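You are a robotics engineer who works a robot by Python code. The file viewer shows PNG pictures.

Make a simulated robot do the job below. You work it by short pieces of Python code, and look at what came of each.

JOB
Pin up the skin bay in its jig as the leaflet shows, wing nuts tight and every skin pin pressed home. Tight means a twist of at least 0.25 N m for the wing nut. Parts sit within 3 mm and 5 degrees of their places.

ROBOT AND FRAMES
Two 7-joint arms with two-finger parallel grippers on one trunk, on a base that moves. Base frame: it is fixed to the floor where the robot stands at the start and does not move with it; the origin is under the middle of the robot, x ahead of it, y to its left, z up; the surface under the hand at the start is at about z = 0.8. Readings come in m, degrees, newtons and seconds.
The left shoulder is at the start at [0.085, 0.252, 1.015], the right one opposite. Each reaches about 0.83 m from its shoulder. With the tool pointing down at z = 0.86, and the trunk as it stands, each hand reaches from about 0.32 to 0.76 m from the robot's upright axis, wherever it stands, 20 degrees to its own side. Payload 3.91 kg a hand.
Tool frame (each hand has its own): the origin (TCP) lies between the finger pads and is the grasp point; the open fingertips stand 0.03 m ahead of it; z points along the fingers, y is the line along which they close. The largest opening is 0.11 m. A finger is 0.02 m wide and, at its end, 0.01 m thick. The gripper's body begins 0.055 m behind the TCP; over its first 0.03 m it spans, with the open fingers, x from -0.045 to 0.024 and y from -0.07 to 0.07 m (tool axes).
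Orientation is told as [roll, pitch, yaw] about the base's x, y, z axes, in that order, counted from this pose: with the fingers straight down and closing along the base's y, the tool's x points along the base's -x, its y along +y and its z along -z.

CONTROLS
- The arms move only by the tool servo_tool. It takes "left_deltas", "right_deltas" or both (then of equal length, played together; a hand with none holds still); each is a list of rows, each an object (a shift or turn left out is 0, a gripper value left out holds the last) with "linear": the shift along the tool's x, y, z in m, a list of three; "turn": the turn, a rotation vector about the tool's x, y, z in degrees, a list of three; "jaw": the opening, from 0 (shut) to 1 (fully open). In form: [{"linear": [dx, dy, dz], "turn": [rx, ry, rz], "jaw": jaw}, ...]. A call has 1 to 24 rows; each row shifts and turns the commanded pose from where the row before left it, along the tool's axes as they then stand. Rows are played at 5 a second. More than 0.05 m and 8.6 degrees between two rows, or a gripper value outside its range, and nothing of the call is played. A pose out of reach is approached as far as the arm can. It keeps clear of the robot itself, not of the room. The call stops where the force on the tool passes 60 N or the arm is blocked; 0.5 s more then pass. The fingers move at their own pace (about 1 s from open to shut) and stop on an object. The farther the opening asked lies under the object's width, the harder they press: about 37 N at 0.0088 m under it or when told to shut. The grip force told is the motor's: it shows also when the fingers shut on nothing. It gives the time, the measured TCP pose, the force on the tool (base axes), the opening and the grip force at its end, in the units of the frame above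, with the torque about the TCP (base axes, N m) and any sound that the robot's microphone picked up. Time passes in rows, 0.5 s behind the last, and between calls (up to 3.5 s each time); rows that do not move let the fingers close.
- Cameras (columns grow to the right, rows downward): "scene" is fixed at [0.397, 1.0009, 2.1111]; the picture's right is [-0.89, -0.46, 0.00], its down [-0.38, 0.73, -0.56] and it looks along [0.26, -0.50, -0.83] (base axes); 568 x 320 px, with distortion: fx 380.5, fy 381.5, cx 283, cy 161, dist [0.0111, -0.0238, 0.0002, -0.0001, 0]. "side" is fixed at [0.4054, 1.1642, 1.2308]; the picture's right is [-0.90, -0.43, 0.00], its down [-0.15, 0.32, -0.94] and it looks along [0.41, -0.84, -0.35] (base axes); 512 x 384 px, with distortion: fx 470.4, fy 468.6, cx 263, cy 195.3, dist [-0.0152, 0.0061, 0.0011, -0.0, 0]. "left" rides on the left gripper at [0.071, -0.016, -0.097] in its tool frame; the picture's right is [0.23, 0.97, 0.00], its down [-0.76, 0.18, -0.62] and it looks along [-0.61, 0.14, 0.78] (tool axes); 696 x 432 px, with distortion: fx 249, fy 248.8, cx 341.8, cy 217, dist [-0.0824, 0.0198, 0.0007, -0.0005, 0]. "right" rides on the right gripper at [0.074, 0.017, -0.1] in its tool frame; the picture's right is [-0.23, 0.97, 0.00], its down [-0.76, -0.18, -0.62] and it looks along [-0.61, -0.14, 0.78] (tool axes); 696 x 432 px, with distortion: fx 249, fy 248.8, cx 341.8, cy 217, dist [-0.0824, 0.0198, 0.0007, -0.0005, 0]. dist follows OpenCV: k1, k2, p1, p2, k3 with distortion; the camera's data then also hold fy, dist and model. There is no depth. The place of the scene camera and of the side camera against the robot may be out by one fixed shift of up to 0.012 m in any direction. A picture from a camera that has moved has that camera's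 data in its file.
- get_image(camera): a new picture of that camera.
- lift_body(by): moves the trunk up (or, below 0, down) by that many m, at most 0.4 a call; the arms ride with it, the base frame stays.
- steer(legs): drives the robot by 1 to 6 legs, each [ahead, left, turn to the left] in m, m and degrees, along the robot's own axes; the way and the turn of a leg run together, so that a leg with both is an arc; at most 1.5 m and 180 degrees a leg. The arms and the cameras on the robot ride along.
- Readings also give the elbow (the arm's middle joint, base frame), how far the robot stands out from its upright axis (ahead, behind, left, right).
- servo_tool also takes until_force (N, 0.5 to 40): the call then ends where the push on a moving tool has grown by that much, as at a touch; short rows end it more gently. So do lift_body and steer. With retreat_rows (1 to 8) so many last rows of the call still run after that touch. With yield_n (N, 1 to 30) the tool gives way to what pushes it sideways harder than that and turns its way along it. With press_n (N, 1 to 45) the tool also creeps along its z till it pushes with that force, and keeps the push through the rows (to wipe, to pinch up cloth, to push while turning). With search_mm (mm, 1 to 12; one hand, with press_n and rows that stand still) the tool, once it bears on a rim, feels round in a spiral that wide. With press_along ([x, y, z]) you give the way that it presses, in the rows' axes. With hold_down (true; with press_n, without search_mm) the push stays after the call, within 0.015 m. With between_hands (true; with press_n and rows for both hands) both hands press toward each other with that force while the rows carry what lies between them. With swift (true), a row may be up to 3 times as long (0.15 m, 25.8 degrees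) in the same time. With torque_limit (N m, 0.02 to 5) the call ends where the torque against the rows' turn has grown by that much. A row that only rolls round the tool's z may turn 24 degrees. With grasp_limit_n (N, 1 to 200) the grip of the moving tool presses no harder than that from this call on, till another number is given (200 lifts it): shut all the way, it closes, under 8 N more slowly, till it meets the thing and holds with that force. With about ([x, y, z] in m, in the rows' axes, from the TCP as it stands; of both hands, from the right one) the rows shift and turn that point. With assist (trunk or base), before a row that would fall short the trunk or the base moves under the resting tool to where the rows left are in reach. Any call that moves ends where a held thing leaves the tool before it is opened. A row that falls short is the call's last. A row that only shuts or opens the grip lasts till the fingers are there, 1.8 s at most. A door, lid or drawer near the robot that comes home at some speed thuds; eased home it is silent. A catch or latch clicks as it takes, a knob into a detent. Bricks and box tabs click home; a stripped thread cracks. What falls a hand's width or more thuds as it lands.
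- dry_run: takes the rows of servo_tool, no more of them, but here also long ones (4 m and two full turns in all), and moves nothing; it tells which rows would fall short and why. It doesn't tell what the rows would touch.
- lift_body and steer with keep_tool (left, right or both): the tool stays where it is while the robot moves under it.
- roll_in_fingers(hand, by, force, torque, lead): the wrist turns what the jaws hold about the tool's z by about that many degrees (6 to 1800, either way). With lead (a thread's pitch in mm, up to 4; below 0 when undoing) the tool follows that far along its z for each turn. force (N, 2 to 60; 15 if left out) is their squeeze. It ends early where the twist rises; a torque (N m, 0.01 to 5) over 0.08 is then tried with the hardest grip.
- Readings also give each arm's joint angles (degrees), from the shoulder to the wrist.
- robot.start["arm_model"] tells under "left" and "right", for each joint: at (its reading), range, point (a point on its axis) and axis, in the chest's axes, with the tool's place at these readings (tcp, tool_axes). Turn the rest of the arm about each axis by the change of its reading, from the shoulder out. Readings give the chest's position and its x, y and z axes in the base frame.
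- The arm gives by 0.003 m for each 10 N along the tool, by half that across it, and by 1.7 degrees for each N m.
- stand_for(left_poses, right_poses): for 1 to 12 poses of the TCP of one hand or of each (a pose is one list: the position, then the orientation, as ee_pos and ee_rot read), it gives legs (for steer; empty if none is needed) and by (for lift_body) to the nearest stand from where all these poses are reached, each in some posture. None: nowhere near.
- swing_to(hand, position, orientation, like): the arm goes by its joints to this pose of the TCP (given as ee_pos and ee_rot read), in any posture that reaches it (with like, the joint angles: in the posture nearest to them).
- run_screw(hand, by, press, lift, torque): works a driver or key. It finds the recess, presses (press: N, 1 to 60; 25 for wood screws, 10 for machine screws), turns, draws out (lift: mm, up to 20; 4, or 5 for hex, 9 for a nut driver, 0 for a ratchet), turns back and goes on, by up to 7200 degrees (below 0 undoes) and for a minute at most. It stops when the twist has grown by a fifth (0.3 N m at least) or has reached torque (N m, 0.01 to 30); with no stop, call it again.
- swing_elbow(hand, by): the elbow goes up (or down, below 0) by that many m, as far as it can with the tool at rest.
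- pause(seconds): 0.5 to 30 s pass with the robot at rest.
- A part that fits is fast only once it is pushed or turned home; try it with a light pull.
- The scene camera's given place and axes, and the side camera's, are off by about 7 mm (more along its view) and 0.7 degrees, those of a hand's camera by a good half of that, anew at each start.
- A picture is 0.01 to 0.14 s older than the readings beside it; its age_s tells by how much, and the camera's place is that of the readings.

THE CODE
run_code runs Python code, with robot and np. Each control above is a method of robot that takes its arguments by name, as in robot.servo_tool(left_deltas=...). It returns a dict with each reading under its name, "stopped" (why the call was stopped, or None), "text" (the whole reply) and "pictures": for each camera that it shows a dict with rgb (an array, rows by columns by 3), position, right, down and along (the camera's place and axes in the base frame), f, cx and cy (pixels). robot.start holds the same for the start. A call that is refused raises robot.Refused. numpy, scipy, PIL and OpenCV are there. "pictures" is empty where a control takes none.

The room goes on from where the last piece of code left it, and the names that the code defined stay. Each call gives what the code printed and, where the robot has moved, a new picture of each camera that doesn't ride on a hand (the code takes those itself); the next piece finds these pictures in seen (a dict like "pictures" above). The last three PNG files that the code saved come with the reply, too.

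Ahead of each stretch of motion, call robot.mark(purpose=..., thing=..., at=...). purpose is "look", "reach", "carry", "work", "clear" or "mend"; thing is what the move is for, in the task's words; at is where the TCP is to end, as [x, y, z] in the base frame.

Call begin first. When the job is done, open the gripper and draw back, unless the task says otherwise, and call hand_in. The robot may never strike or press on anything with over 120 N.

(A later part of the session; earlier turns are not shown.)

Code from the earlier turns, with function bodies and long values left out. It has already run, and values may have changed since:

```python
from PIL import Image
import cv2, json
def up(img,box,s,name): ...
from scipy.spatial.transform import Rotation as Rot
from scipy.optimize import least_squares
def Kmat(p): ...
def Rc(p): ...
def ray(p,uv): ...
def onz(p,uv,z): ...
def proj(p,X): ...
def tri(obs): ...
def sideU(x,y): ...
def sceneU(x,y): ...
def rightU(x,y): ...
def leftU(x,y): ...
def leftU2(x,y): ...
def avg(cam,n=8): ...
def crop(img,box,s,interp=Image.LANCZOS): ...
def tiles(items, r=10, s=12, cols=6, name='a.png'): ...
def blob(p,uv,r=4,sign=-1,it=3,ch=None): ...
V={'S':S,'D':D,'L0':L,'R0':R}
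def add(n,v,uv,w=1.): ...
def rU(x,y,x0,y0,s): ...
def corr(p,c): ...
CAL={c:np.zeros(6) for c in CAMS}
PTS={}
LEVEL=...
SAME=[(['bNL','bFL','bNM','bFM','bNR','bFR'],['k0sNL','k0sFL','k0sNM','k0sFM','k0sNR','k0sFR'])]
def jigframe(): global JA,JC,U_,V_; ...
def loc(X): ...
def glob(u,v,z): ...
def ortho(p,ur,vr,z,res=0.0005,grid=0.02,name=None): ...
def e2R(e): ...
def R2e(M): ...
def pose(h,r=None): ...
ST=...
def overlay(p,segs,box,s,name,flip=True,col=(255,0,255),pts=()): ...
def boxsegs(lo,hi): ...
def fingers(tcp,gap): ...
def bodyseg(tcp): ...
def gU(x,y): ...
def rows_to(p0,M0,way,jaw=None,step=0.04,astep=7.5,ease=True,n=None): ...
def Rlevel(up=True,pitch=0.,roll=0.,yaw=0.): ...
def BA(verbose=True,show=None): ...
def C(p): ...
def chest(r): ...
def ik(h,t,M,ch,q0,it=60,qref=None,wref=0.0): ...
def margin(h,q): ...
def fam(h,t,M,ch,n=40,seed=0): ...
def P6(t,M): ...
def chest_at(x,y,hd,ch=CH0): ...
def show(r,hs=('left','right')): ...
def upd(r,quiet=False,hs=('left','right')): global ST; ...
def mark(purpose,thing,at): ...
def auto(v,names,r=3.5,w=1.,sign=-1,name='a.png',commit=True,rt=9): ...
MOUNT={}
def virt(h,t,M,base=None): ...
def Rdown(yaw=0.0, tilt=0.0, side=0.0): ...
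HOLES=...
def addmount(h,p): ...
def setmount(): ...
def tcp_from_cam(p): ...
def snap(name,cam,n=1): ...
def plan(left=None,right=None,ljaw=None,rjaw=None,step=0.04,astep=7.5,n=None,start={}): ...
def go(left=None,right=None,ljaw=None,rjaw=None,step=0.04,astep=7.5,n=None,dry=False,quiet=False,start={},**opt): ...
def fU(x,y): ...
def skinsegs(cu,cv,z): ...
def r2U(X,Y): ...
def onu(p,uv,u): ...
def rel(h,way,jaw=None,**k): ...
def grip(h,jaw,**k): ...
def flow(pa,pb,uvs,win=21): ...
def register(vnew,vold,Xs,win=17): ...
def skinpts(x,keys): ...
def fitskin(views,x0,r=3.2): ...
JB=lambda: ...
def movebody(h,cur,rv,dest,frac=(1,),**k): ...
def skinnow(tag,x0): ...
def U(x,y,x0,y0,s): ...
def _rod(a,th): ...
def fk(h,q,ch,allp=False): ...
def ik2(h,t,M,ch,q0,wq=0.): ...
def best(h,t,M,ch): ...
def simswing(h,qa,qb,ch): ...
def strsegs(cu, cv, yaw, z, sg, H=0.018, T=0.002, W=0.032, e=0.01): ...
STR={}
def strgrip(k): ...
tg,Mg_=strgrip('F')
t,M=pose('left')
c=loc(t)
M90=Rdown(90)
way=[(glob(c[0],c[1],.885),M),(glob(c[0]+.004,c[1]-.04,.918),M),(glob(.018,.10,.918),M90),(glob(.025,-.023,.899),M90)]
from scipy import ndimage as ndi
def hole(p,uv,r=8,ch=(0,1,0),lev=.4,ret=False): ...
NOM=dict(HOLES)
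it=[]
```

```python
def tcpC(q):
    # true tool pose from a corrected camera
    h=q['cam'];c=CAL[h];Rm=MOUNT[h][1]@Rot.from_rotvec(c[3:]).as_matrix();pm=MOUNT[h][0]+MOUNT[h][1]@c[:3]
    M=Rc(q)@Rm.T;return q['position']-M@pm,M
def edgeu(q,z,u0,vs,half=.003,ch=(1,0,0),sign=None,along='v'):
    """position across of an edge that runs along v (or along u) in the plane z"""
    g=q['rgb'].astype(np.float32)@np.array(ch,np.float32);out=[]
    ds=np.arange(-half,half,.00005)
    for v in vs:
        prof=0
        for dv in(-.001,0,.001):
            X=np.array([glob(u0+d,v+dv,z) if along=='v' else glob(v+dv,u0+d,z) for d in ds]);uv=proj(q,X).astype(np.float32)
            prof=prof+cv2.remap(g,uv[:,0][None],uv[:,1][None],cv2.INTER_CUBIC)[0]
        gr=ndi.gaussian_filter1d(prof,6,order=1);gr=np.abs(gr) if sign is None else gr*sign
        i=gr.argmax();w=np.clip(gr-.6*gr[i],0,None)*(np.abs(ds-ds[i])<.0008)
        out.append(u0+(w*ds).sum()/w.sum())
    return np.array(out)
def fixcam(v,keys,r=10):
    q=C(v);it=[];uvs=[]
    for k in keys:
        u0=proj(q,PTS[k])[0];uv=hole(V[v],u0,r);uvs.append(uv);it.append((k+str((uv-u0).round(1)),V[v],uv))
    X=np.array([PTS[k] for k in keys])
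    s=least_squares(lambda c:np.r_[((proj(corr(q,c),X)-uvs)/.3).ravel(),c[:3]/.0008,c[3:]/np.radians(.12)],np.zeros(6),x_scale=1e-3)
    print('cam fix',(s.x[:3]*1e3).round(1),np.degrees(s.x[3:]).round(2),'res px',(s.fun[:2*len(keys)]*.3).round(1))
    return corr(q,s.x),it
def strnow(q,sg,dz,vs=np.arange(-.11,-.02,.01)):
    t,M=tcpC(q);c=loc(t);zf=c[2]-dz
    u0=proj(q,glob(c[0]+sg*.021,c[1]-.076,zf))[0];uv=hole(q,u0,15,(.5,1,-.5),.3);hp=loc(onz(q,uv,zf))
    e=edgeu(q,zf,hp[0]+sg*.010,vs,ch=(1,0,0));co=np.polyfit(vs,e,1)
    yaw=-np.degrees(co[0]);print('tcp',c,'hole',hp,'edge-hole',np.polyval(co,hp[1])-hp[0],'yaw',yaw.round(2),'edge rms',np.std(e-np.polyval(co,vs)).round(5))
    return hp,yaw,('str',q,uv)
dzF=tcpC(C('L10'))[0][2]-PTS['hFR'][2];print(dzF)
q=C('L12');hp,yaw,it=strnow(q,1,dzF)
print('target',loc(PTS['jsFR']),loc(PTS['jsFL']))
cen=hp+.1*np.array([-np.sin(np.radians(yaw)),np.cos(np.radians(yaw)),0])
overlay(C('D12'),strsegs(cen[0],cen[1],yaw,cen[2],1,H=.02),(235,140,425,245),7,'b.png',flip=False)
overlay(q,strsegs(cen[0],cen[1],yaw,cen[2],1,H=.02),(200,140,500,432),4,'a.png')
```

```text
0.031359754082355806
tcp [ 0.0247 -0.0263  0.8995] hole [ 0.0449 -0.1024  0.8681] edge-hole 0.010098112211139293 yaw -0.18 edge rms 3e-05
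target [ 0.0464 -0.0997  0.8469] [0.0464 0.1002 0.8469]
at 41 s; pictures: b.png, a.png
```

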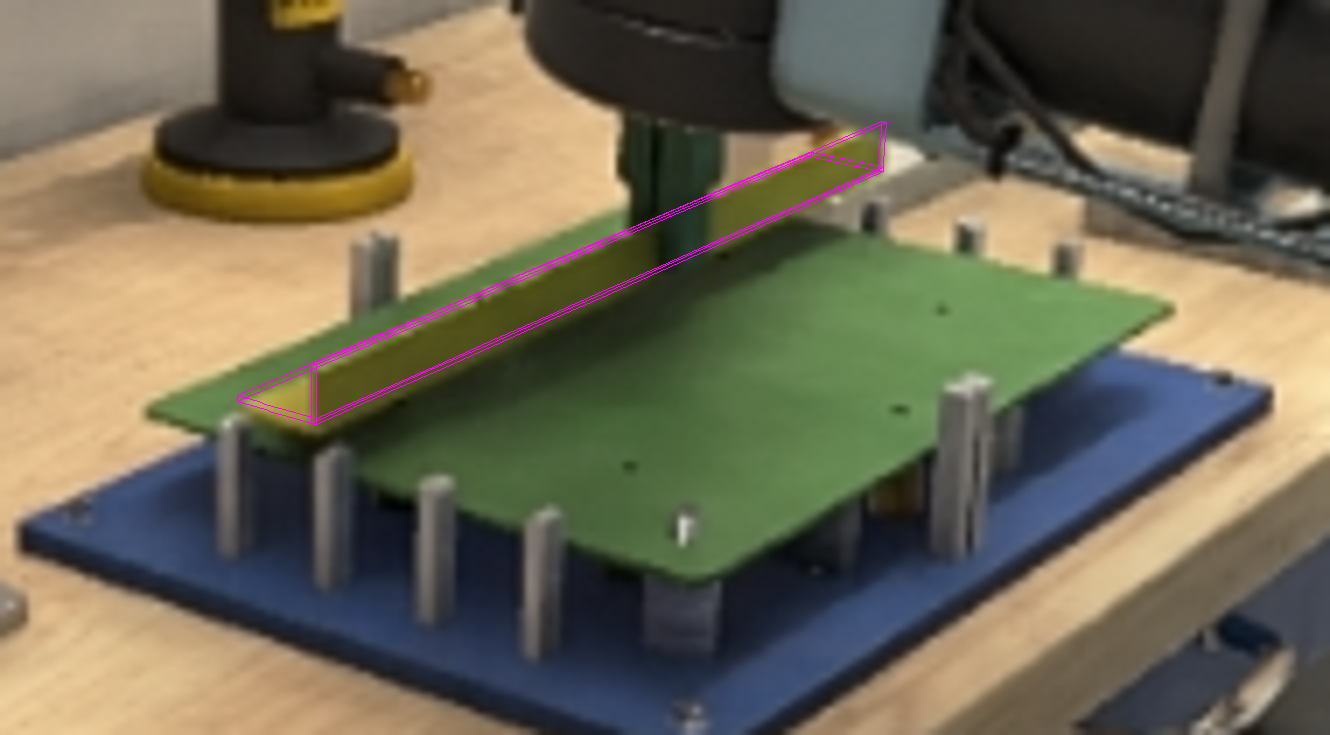

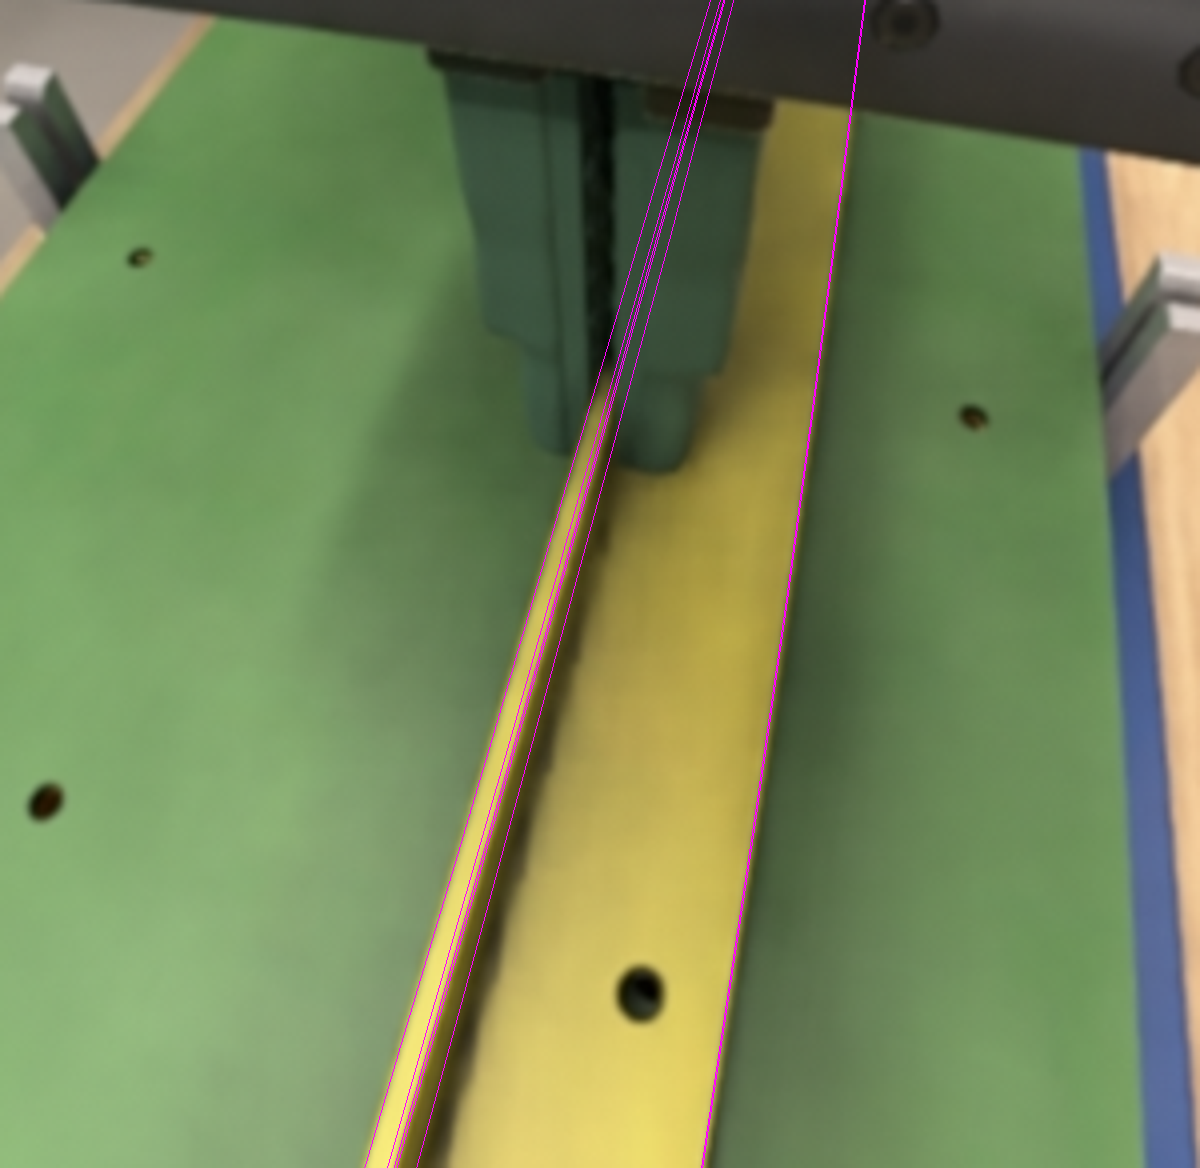

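```python
snap('L13','left',2)
q,it=fixcam('L13',['jsNR','jsNM','jsFM'])
hp,yaw,i2=strnow(q,1,dzF)
print(V['L13']['position'],V['L12']['position'],R2e(tcpC(q)[1]),V['L13']['age_s'])
print(robot.get_image(camera='left')['text'])
```

```text
cam fix [ 0.6 -0.4  0. ] [0.03 0.04 0.07] res px [ 0.   0.   0.   0.1  0.  -0.1]
tcp [ 0.0246 -0.0264  0.8994] hole [ 0.0448 -0.1025  0.8681] edge-hole 0.01009474787229702 yaw -0.2 edge rms 3e-05
[0.7297 0.0118 0.9974] [0.7297 0.0118 0.9974] [-0.2997  0.5831 74.3499] 0.031
taken
at 41 s; pictures: none, as the robot has not moved
```

```python
tgt=loc(PTS['jsFR'])
r=movebody('left',hp,np.radians([-.6,0,yaw]),(tgt[0],tgt[1]-.0007,.8535),frac=(.25,1),step=.0035,until_force=3)
snap('L14','left',2);snap('D14','side',2)
q,it=fixcam('L14',['jsNR','jsNM','jsFM'])
hp,yaw,i2=strnow(q,1,dzF)
cen=hp+.1*np.array([-np.sin(np.radians(yaw)),np.cos(np.radians(yaw)),0])
overlay(C('D14'),strsegs(cen[0],cen[1],yaw,cen[2],1,H=.02),(235,140,425,245),7,'b.png',flip=False)
tiles(it+[i2],r=14,s=8)
```

```text
t=42.9 stop=None
 left: loc[ 0.0245 -0.0218  0.8873] rot[-0.1, -0.2, 74.7] F[-0.9, -0.5, -1.1] M[-0.07, 0.02, -0.08] gap 0.0023 grip 37.3 q[130.2, -2.3, -88.7, 74.1, -85.0, 92.6, -28.9]
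 left joints allow a turn about the tool's z of: [140.0, -200.0]
cam fix [1.  0.1 0. ] [-0.01  0.08  0.05] res px [ 0.   0.   0.   0.1  0.1 -0.1]
tcp [ 0.0259 -0.0235  0.8864] hole [ 0.0464 -0.0992  0.8551] edge-hole 0.010079093677280222 yaw 0.01 edge rms 3e-05
at 43 s; pictures: scene, side, b.png, a.png
```

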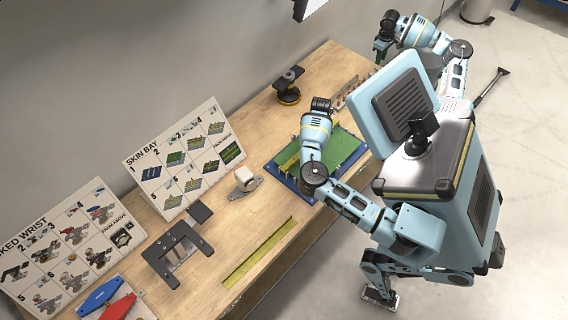

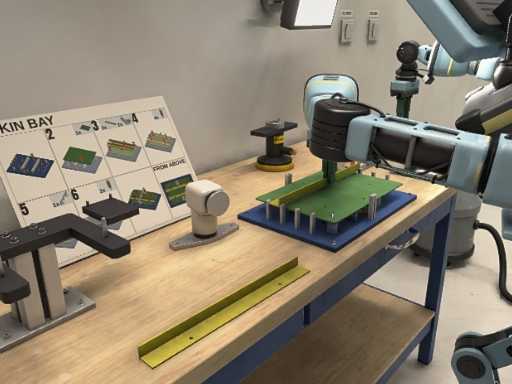

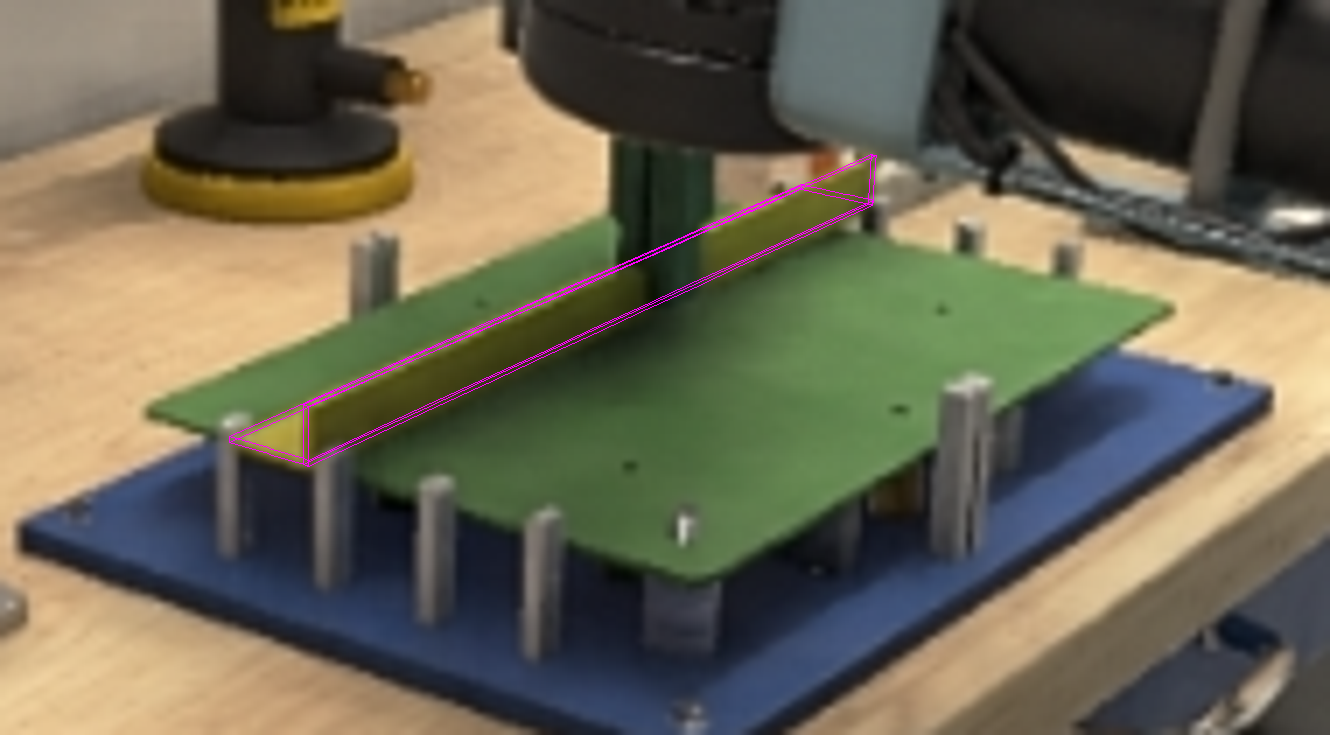

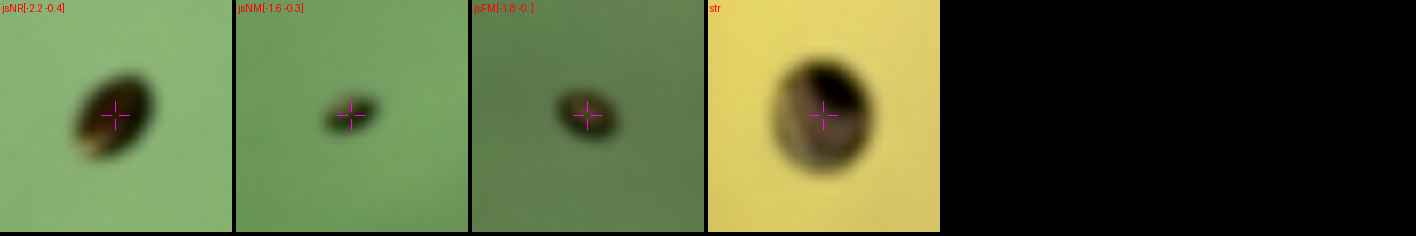

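```python
r=rel('left',[(-.0001,-.0005,-.003),(-.0001,-.0005,-.009)],step=.002,until_force=3)
snap('L15','left',2)
q,it=fixcam('L15',['jsNR','jsNM','jsFM'])
hp,yaw,i2=strnow(q,1,dzF)
tiles(it+[i2],r=14,s=8)
```

```text
t=44.5 stop=stopped in row 5 (left hand): the force on the tool changed by as much as was asked; the commanded pose now lies on the row's line, as far along as the tool got
 left: loc[ 0.0249 -0.0231  0.8823] rot[-0.1, -0.2, 74.7] F[-0.9, 0.3, -0.2] M[-0.02, 0.02, -0.05] gap 0.0023 grip 37.2 q[129.8, -2.3, -89.0, 74.2, -85.3, 92.3, -28.8]
 left joints allow a turn about the tool's z of: [140.0, -200.0]
 stopped in row 5 (left hand): the force on the tool changed by as much as was asked; the commanded pose now lies on the row's line, as far along as the tool got
cam fix [-0.  -0.7 -0.4] [ 0.01  0.04 -0.01] res px [-0.1 -0.1  0.   0.1  0.  -0. ]
tcp [ 0.0258 -0.0234  0.8821] hole [ 0.0463 -0.0991  0.8508] edge-hole 0.010062274783219007 yaw 0.02 edge rms 3e-05
at 44 s; pictures: scene, side, a.png
```

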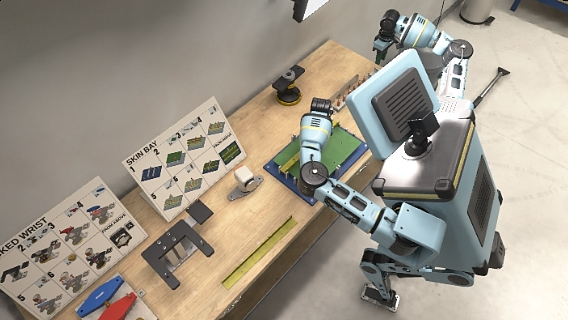

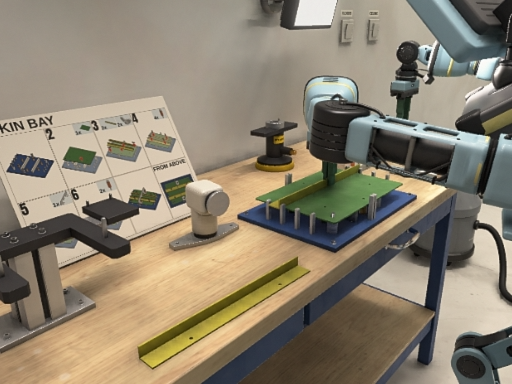

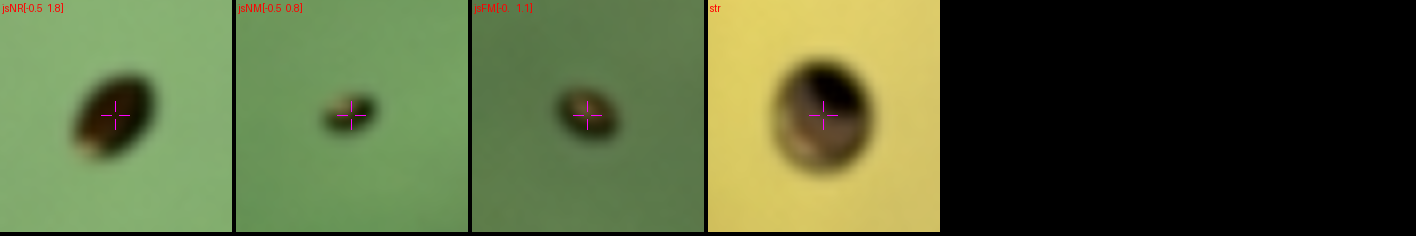

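```python
r=rel('left',[(0,-.0008,-.001)],n=2)
snap('L16','left',1)
q,it=fixcam('L16',['jsNR','jsNM','jsFM'])
hp,yaw,i2=strnow(q,1,dzF)
if abs(hp[1]+.0998)<.0007:
    mark('clear','far stringer',glob(.025,-.023,.92))
    r=grip('left',.13)
    snap('L17','left',2)
    q,it=fixcam('L17',['jsNR','jsNM','jsFM'])
    hp,yaw,i2=strnow(q,1,tcpC(q)[0][2]-.8494)
tiles(it+[i2],r=14,s=8)
```

```text
t=45.0 stop=None
 left: loc[ 0.0251 -0.0235  0.8822] rot[-0.1, -0.2, 74.7] F[-1.1, 2.0, 1.6] M[-0.02, 0.08, -0.08] gap 0.0023 grip 37.0 q[129.8, -2.5, -89.0, 73.9, -85.2, 92.4, -29.0]
 left joints allow a turn about the tool's z of: [140.0, -200.0]
cam fix [ 0.  -0.6 -0.4] [0.01 0.04 0.  ] res px [-0.1 -0.1  0.1  0.1  0.  -0.1]
tcp [ 0.0259 -0.0238  0.8822] hole [ 0.0463 -0.0996  0.8508] edge-hole 0.010034750043016925 yaw -0.03 edge rms 3e-05
t=46.0 stop=None
 left: loc[ 0.025  -0.0236  0.8822] rot[-0.1, -0.2, 74.7] F[-0.3, 0.3, 0.1] M[0.01, 0.01, 0.03] gap 0.0143 grip 0.0 q[129.8, -2.4, -89.0, 74.1, -85.3, 92.3, -28.8]
 left joints allow a turn about the tool's z of: [140.0, -200.0]
cam fix [-0.  -0.7 -0.4] [ 0.01  0.04 -0.  ] res px [-0.1 -0.1  0.1  0.1  0.  -0.1]
tcp [ 0.0258 -0.0239  0.8821] hole [ 0.0462 -0.0996  0.8494] edge-hole 0.010169261618204008 yaw -0.04 edge rms 3e-05
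at 46 s; pictures: scene, side, a.png
```

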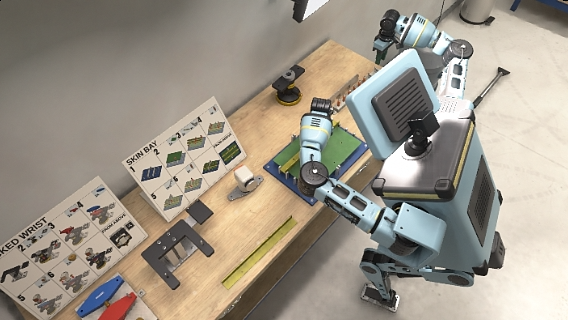

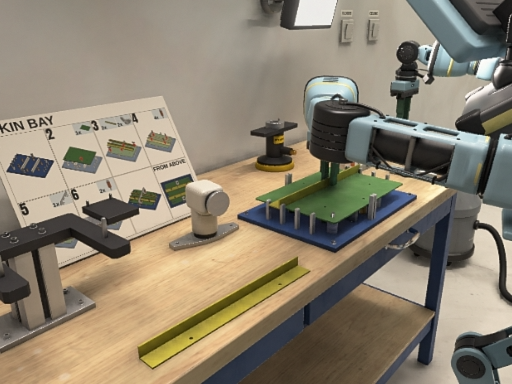

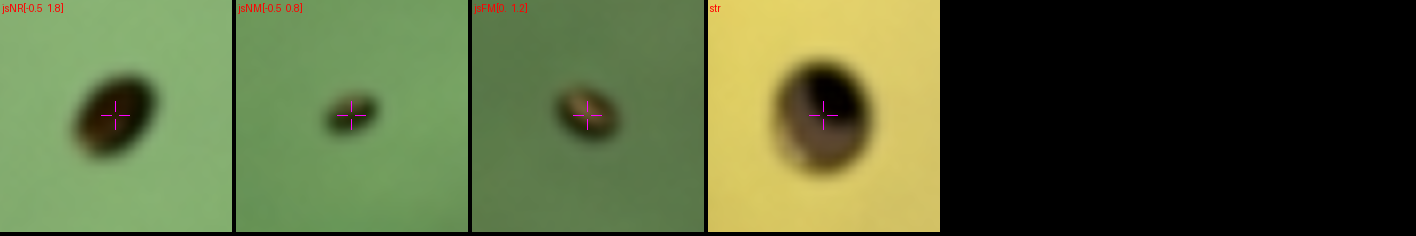

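```python
tg,Mg_=strgrip('N');print(loc(tg))
mark('reach','near stringer',tg)
t,M=pose('left')
way=[(t+[0,0,.028],M),(glob(.012,.03,.928),M),(glob(-.085,.36,.915),Mg_),(tg+[0,0,.035],Mg_),(tg,Mg_)]
kw=plan(left=way,step=.04)
for i,row in enumerate(kw['left_deltas']):
    if i>=2: row['jaw']=.22
print(len(kw['left_deltas']))
r=upd(robot.servo_tool(**kw),hs=['left'])
snap('L18','left',2)
overlay(C('L18'),strsegs(*STR['N'],H=.02),(150,140,450,432),4,'a.png')
print(loc(V['L18']['tcp'][0]))
```

```text
[-0.1019  0.4342  0.8358]
16
t=49.6 stop=None
 left: loc[-0.1015  0.4355  0.8366] rot[-0.1, -0.1, 72.5] F[-0.1, -0.5, 1.0] M[-0.03, -0.01, -0.02] gap 0.0244 grip 0.1 q[121.4, 66.1, -85.1, 101.2, -91.0, 92.2, -72.6]
 left joints allow a turn about the tool's z of: [100.0, -240.0]
[-0.1011  0.4363  0.8363]
at 50 s; pictures: scene, side, a.png
```

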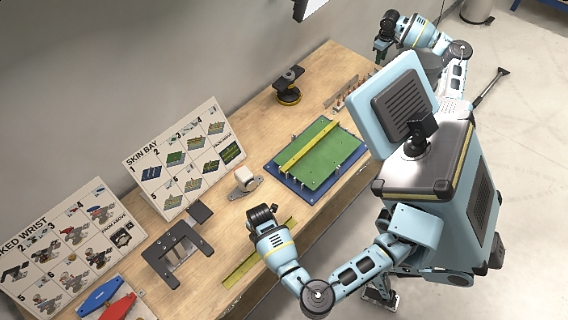

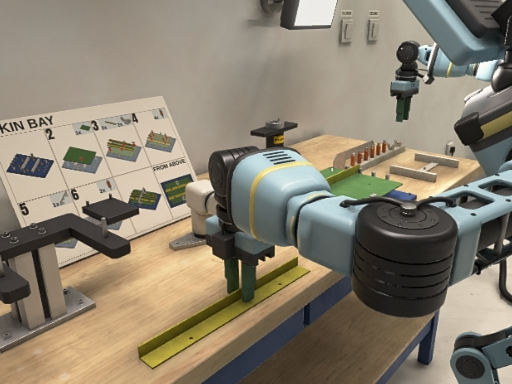

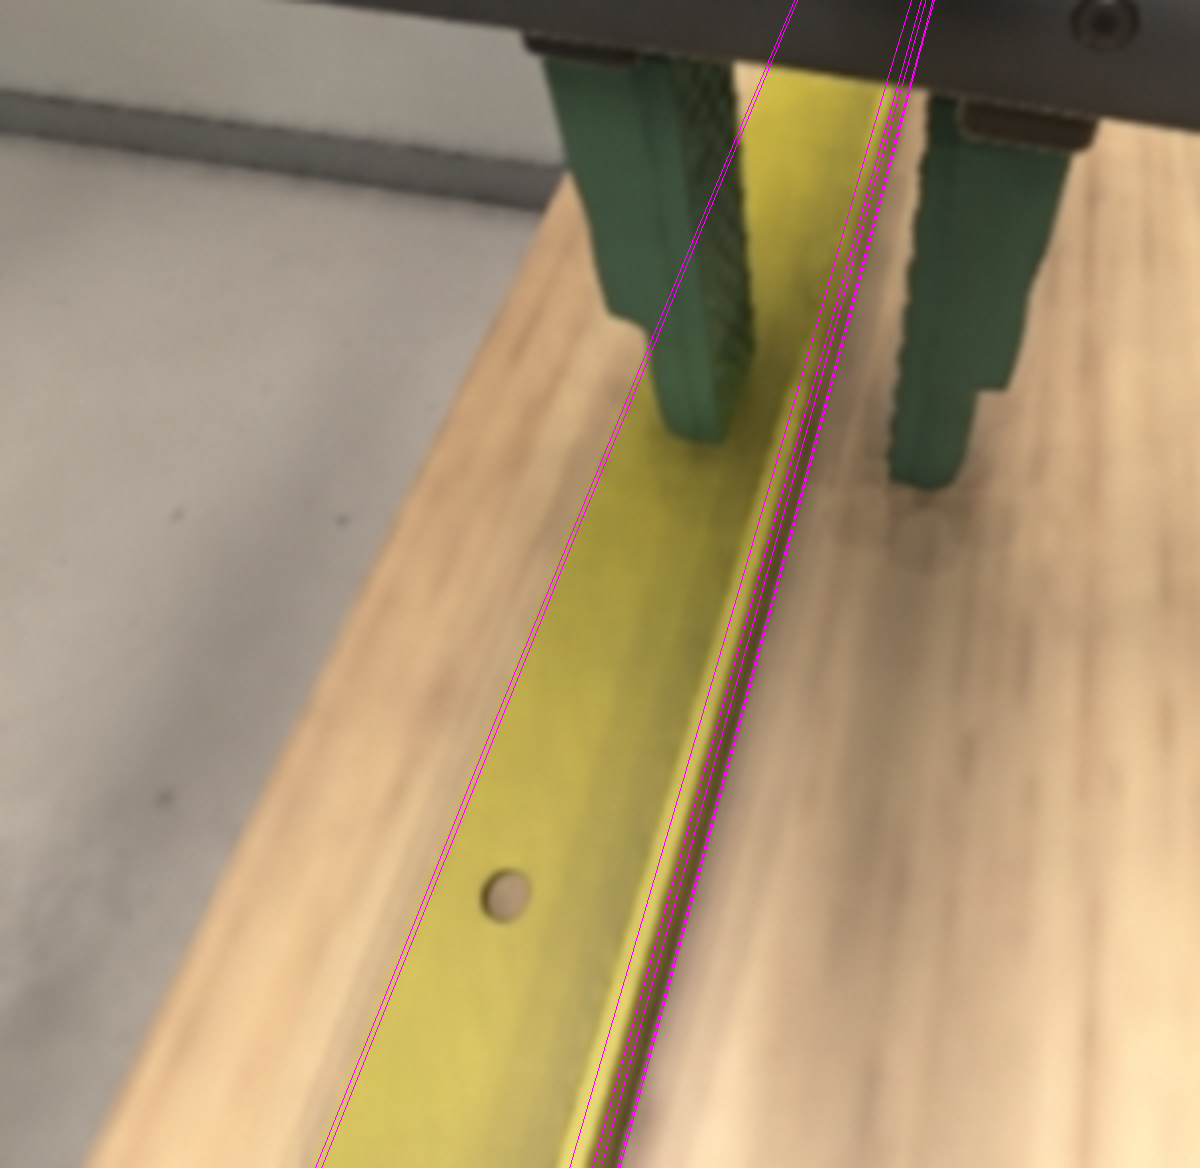

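```python
r=grip('left',0)
snap('L19','left',1)
dzN=.5*(loc(ST['left_ee_pos'])[2]+tcpC(C('L19'))[0][2])-PTS['hNR'][2];print(dzN)
hp,yaw,i2=strnow(C('L19'),-1,dzN,vs=np.arange(.35,.44,.01))
mark('carry','near stringer',glob(-.025,-.024,.884))
t,M=pose('left');c=loc(t)
Mt=Rot.from_rotvec(np.radians(.3)*U_).as_matrix()@Rot.from_euler('z',-yaw,degrees=True).as_matrix()@M
vt=-.0998+(tcpC(C('L19'))[0]-glob(*hp))@V_;print(vt)
way=[(glob(c[0],c[1],.885),M),(glob(c[0]+.006,c[1]-.045,.921),M),(glob(-.035,.10,.921),Mt),(glob(-.0255,vt+.008,.910),Mt),(glob(-.025,vt,.900),Mt)]
r=go(left=way,step=.034)
PTS['gFR']=glob(.0462,-.0996,.850)
snap('L20','left',2);snap('D20','side',2)
q,it=fixcam('L20',['gFR','jsNM','jsFM'],r=11)
hp,yaw,i2=strnow(q,-1,dzN)
cen=hp+.1*np.array([-np.sin(np.radians(yaw)),np.cos(np.radians(yaw)),0])
overlay(C('D20'),strsegs(cen[0],cen[1],yaw,cen[2],-1,H=.02),(235,140,425,245),7,'b.png',flip=False)
tiles(it+[i2],r=14,s=8)
```

```text
t=50.4 stop=None
 left: loc[-0.1019  0.4338  0.8357] rot[0.0, -0.1, 72.6] F[-0.8, 0.1, -0.2] M[0.04, 0.04, 0.0] gap 0.002 grip 36.9 q[121.4, 66.2, -85.0, 101.4, -91.0, 92.3, -72.5]
 left joints allow a turn about the tool's z of: [100.0, -240.0]
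0.033753350621966494
tcp [-0.1009  0.4358  0.8368] hole [-0.1239  0.362   0.803 ] edge-hole -0.010668348046357357 yaw -0.0 edge rms 0.00158
-0.02599795680642783
t=54.4 stop=None
 left: loc[-0.0231 -0.0258  0.8992] rot[-0.2, -0.2, 72.7] F[-0.8, 0.8, -1.8] M[-0.02, -0.02, 0.0] gap 0.002 grip 36.9 q[132.2, 1.3, -86.3, 86.9, -83.0, 94.3, -21.4]
 left joints allow a turn about the tool's z of: [150.0, -210.0]
cam fix [ 0.8 -1.  -1. ] [0.08 0.07 0.04] res px [-0.1 -0.   0.2  0.1  0.  -0.1]
tcp [-0.0227 -0.0271  0.8995] hole [-0.0455 -0.1007  0.8657] edge-hole -0.009960525274181994 yaw -1.87 edge rms 4e-05
at 54 s; pictures: scene, side, b.png, a.png
```

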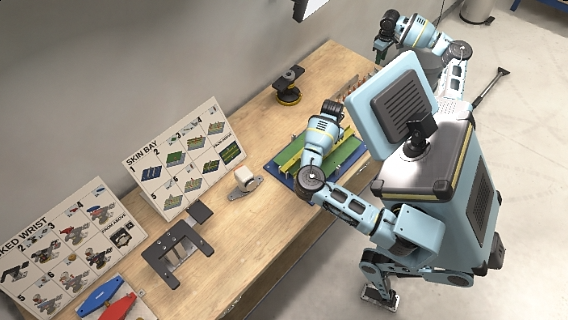

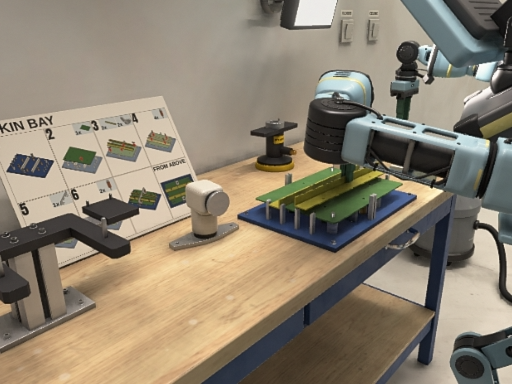

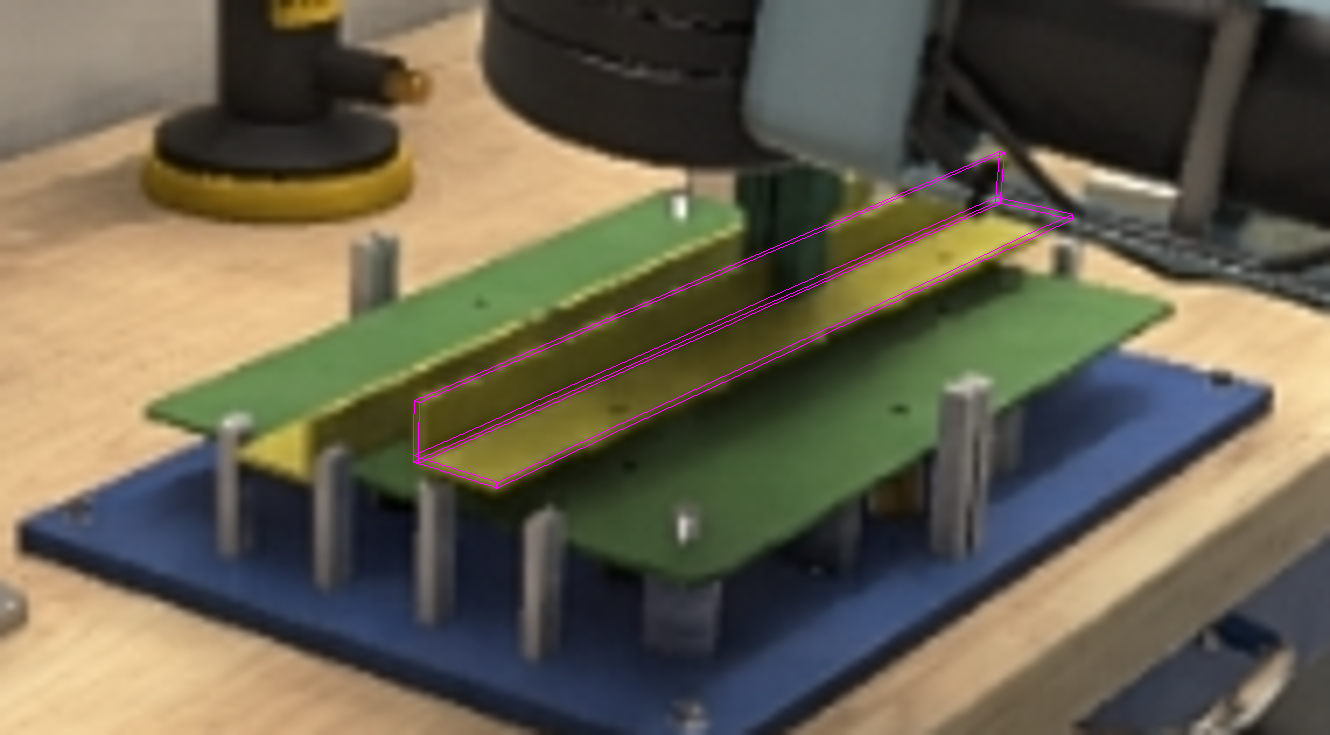

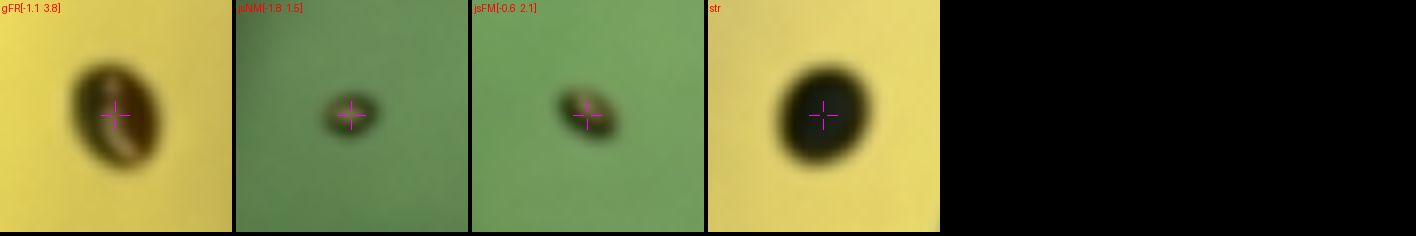

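```python
r=movebody('left',hp,np.radians([0,0,yaw]),(-.0458,-.0998,.8545),frac=(.2,.3,1),step=.003,astep=.8,until_force=3)
snap('L21','left',2)
q,it=fixcam('L21',['gFR','jsNM','jsFM'],r=11)
hp,yaw,i2=strnow(q,-1,dzN)
tiles(it+[i2],r=14,s=8)
```

```text
t=56.1 stop=None
 left: loc[-0.0263 -0.0255  0.8885] rot[0.2, -0.3, 74.4] F[-0.2, 0.2, -1.3] M[-0.03, 0.02, -0.01] gap 0.002 grip 36.2 q[131.3, 1.8, -87.2, 88.0, -83.6, 93.6, -19.2]
 left joints allow a turn about the tool's z of: [150.0, -190.0]
cam fix [-0.2 -0.9 -1.3] [0.08 0.01 0.02] res px [-0.1 -0.   0.1  0.1  0.  -0.2]
tcp [-0.0253 -0.0251  0.8883] hole [-0.046  -0.0994  0.8545] edge-hole -0.009931470535043153 yaw -0.13 edge rms 1e-05
at 56 s; pictures: scene, side, a.png
```

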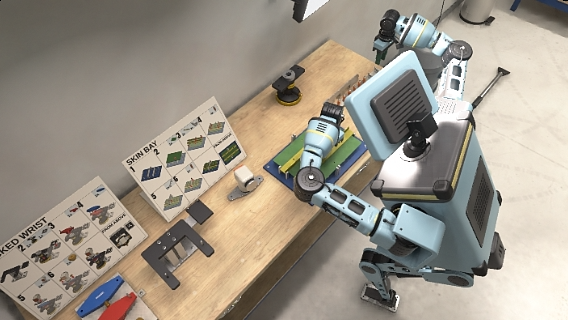

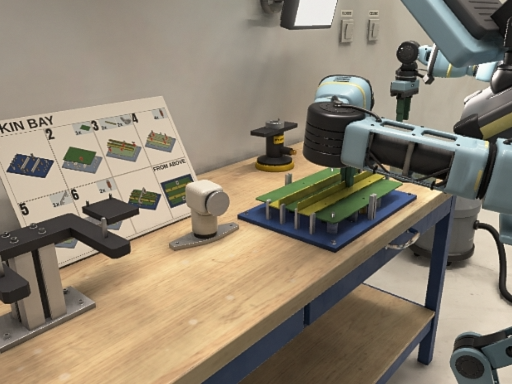

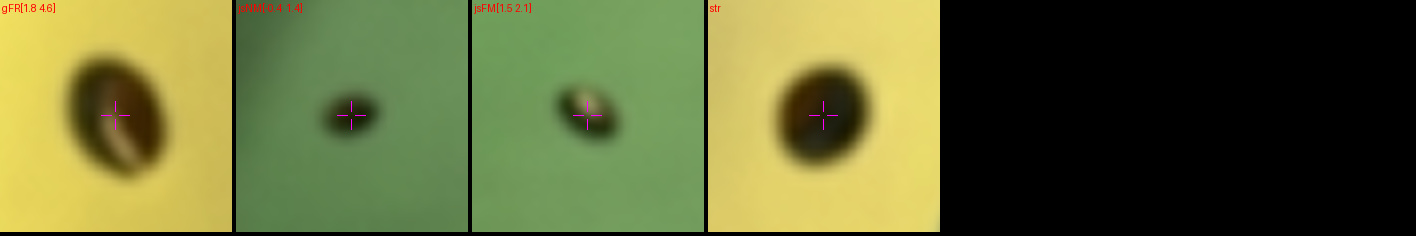

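```python
r=movebody('left',hp,np.radians([0,0,yaw]),(-.0458,-.0999,.8475),frac=(.3,1),step=.002,until_force=3)
snap('L22','left',2)
q,it=fixcam('L22',['gFR','jsNM','jsFM'],r=11)
hp,yaw,i2=strnow(q,-1,dzN)
if abs(hp[1]+.0998)<.0006 and abs(hp[0]+.0458)<.0006 and hp[2]<.852:
    mark('clear','near stringer',glob(-.025,-.025,.92))
    r=grip('left',.13)
    snap('L23','left',2)
    q,it=fixcam('L23',['gFR','jsNM','jsFM'],r=11)
    hp,yaw,i2=strnow(q,-1,tcpC(q)[0][2]-.85)
tiles(it+[i2],r=14,s=8)
Image.fromarray(crop(V['R9']['rgb'][::-1,::-1],(250,240,430,320),8)).save('b.png')
Image.fromarray(crop(np.rot90(V['R4']['rgb'],1),(100,360,200,410),14)).save('c.png')
```

```text
t=57.9 stop=stopped in row 6 (left hand): the force on the tool changed by as much as was asked; the commanded pose now lies on the row's line, as far along as the tool got
 left: loc[-0.028  -0.0253  0.8842] rot[-0.1, -0.4, 74.6] F[0.5, -0.4, -1.4] M[-0.04, 0.0, -0.01] gap 0.002 grip 36.9 q[131.0, 1.7, -87.4, 88.4, -84.1, 93.2, -18.6]
 left joints allow a turn about the tool's z of: [150.0, -190.0]
 stopped in row 6 (left hand): the force on the tool changed by as much as was asked; the commanded pose now lies on the row's line, as far along as the tool got
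cam fix [ 0.8 -1.2 -1.5] [ 0.1   0.06 -0.01] res px [-0.  -0.   0.2 -0.1 -0.1 -0.1]
tcp [-0.0259 -0.0262  0.8846] hole [-0.0462 -0.1005  0.8509] edge-hole -0.009941526742216107 yaw -0.01 edge rms 2e-05
at 58 s; pictures: scene, side, a.png, b.png, c.png
```

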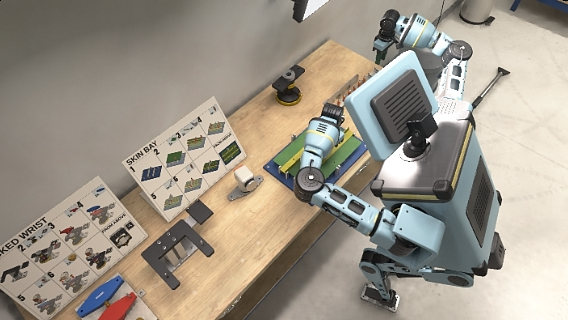

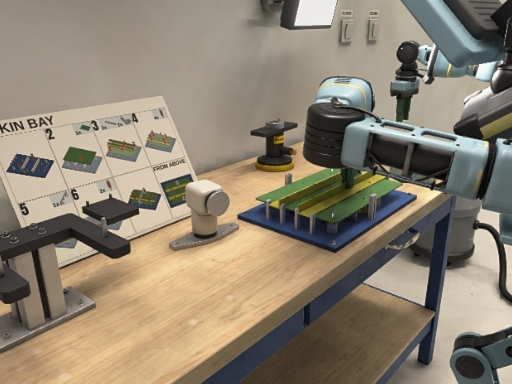

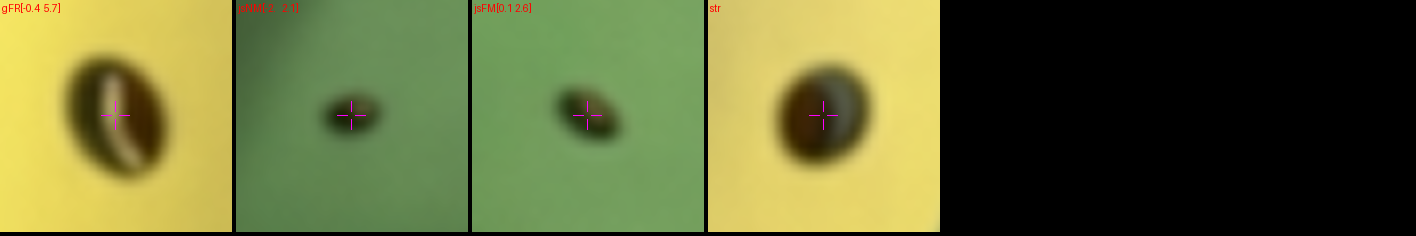

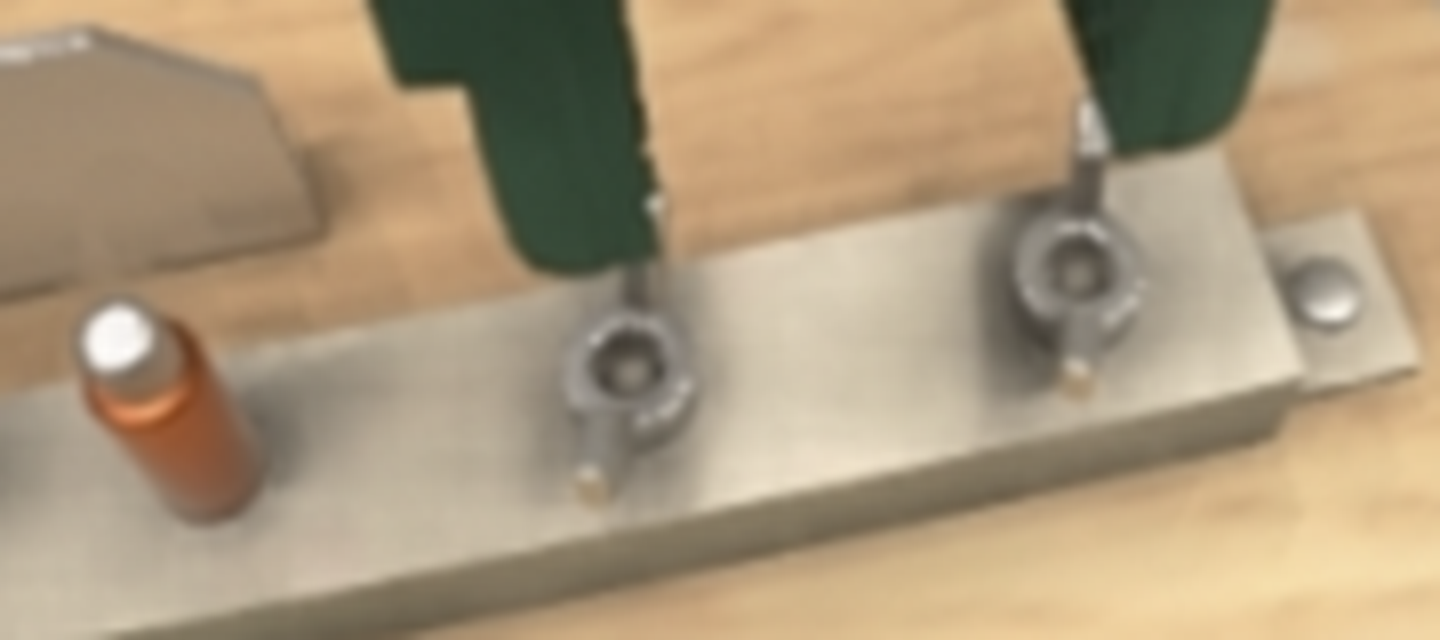

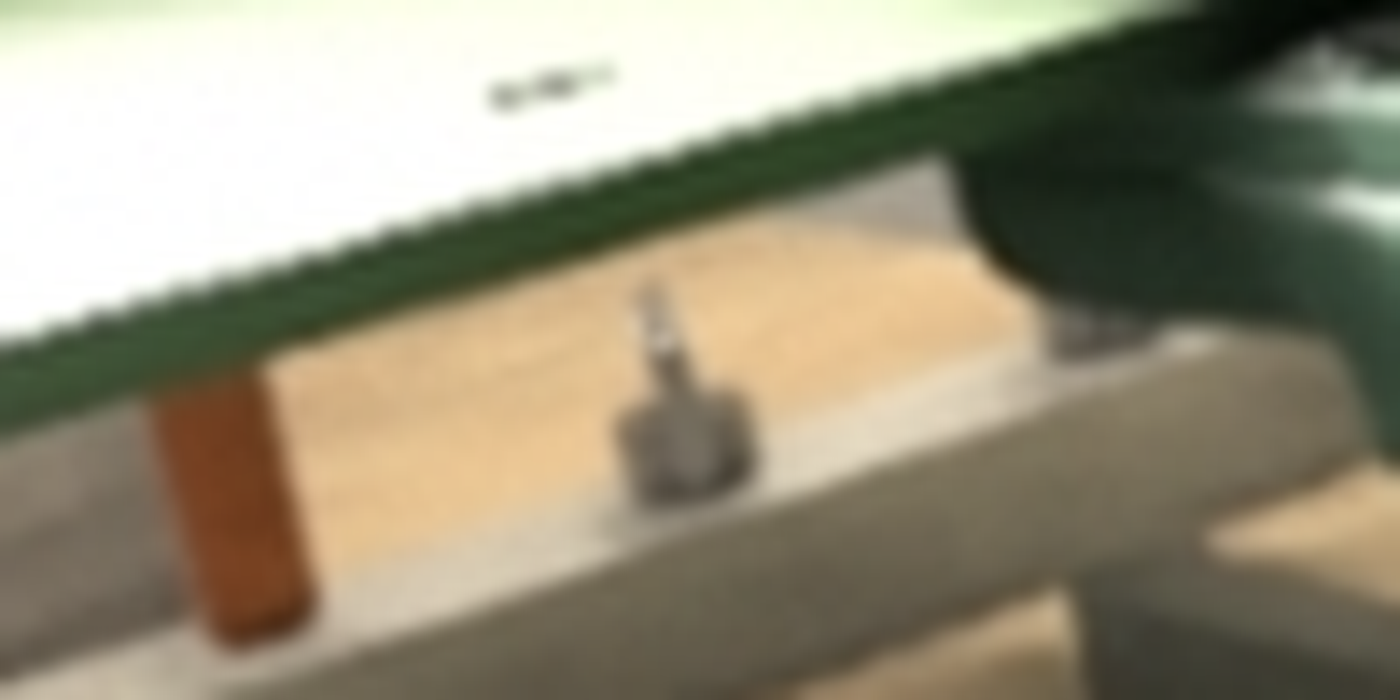

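```python
r=rel('left',[(.0004,.0008,-.0005)],n=2)
snap('L22b','left',1)
q,it=fixcam('L22b',['gFR','jsNM','jsFM'],r=11)
hp,yaw,i2=strnow(q,-1,dzN)
if abs(hp[1]+.0998)<.0006 and abs(hp[0]+.0458)<.0006 and hp[2]<.852:
    mark('clear','near stringer',glob(-.025,-.025,.92))
    r=grip('left',.13)
    snap('L23','left',2)
    q,it=fixcam('L23',['gFR','jsNM','jsFM'],r=11)
    hp,yaw,i2=strnow(q,-1,tcpC(q)[0][2]-.85)
tiles(it+[i2],r=14,s=8)
```

```text
t=58.3 stop=None
 left: loc[-0.0267 -0.0245  0.8839] rot[-0.3, -0.3, 74.8] F[0.4, -0.2, -0.4] M[-0.1, 0.04, -0.02] gap 0.002 grip 36.5 q[131.0, 2.0, -87.4, 88.5, -84.1, 93.1, -18.7]
 left joints allow a turn about the tool's z of: [150.0, -190.0]
cam fix [-0.1 -1.2 -0.1] [0.09 0.02 0.02] res px [-0.1  0.   0.1 -0.   0.  -0.1]
tcp [-0.0257 -0.0248  0.8845] hole [-0.0461 -0.0992  0.8507] edge-hole -0.009926767939373138 yaw -0.01 edge rms 2e-05
t=58.9 stop=None
 left: loc[-0.0263 -0.0242  0.8837] rot[-0.3, -0.2, 74.8] F[0.5, -0.8, -0.3] M[0.0, 0.0, 0.01] gap 0.014 grip 0.1 q[130.9, 2.1, -87.4, 88.5, -84.2, 93.1, -18.8]
 left joints allow a turn about the tool's z of: [150.0, -190.0]
cam fix [-0.2 -1.1 -0. ] [0.09 0.01 0.01] res px [-0.1  0.   0.  -0.   0.  -0.1]
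tcp [-0.0254 -0.0245  0.8843] hole [-0.046 -0.099  0.85 ] edge-hole -0.010018080330427448 yaw -0.04 edge rms 1e-05
at 59 s; pictures: scene, side, a.png
```

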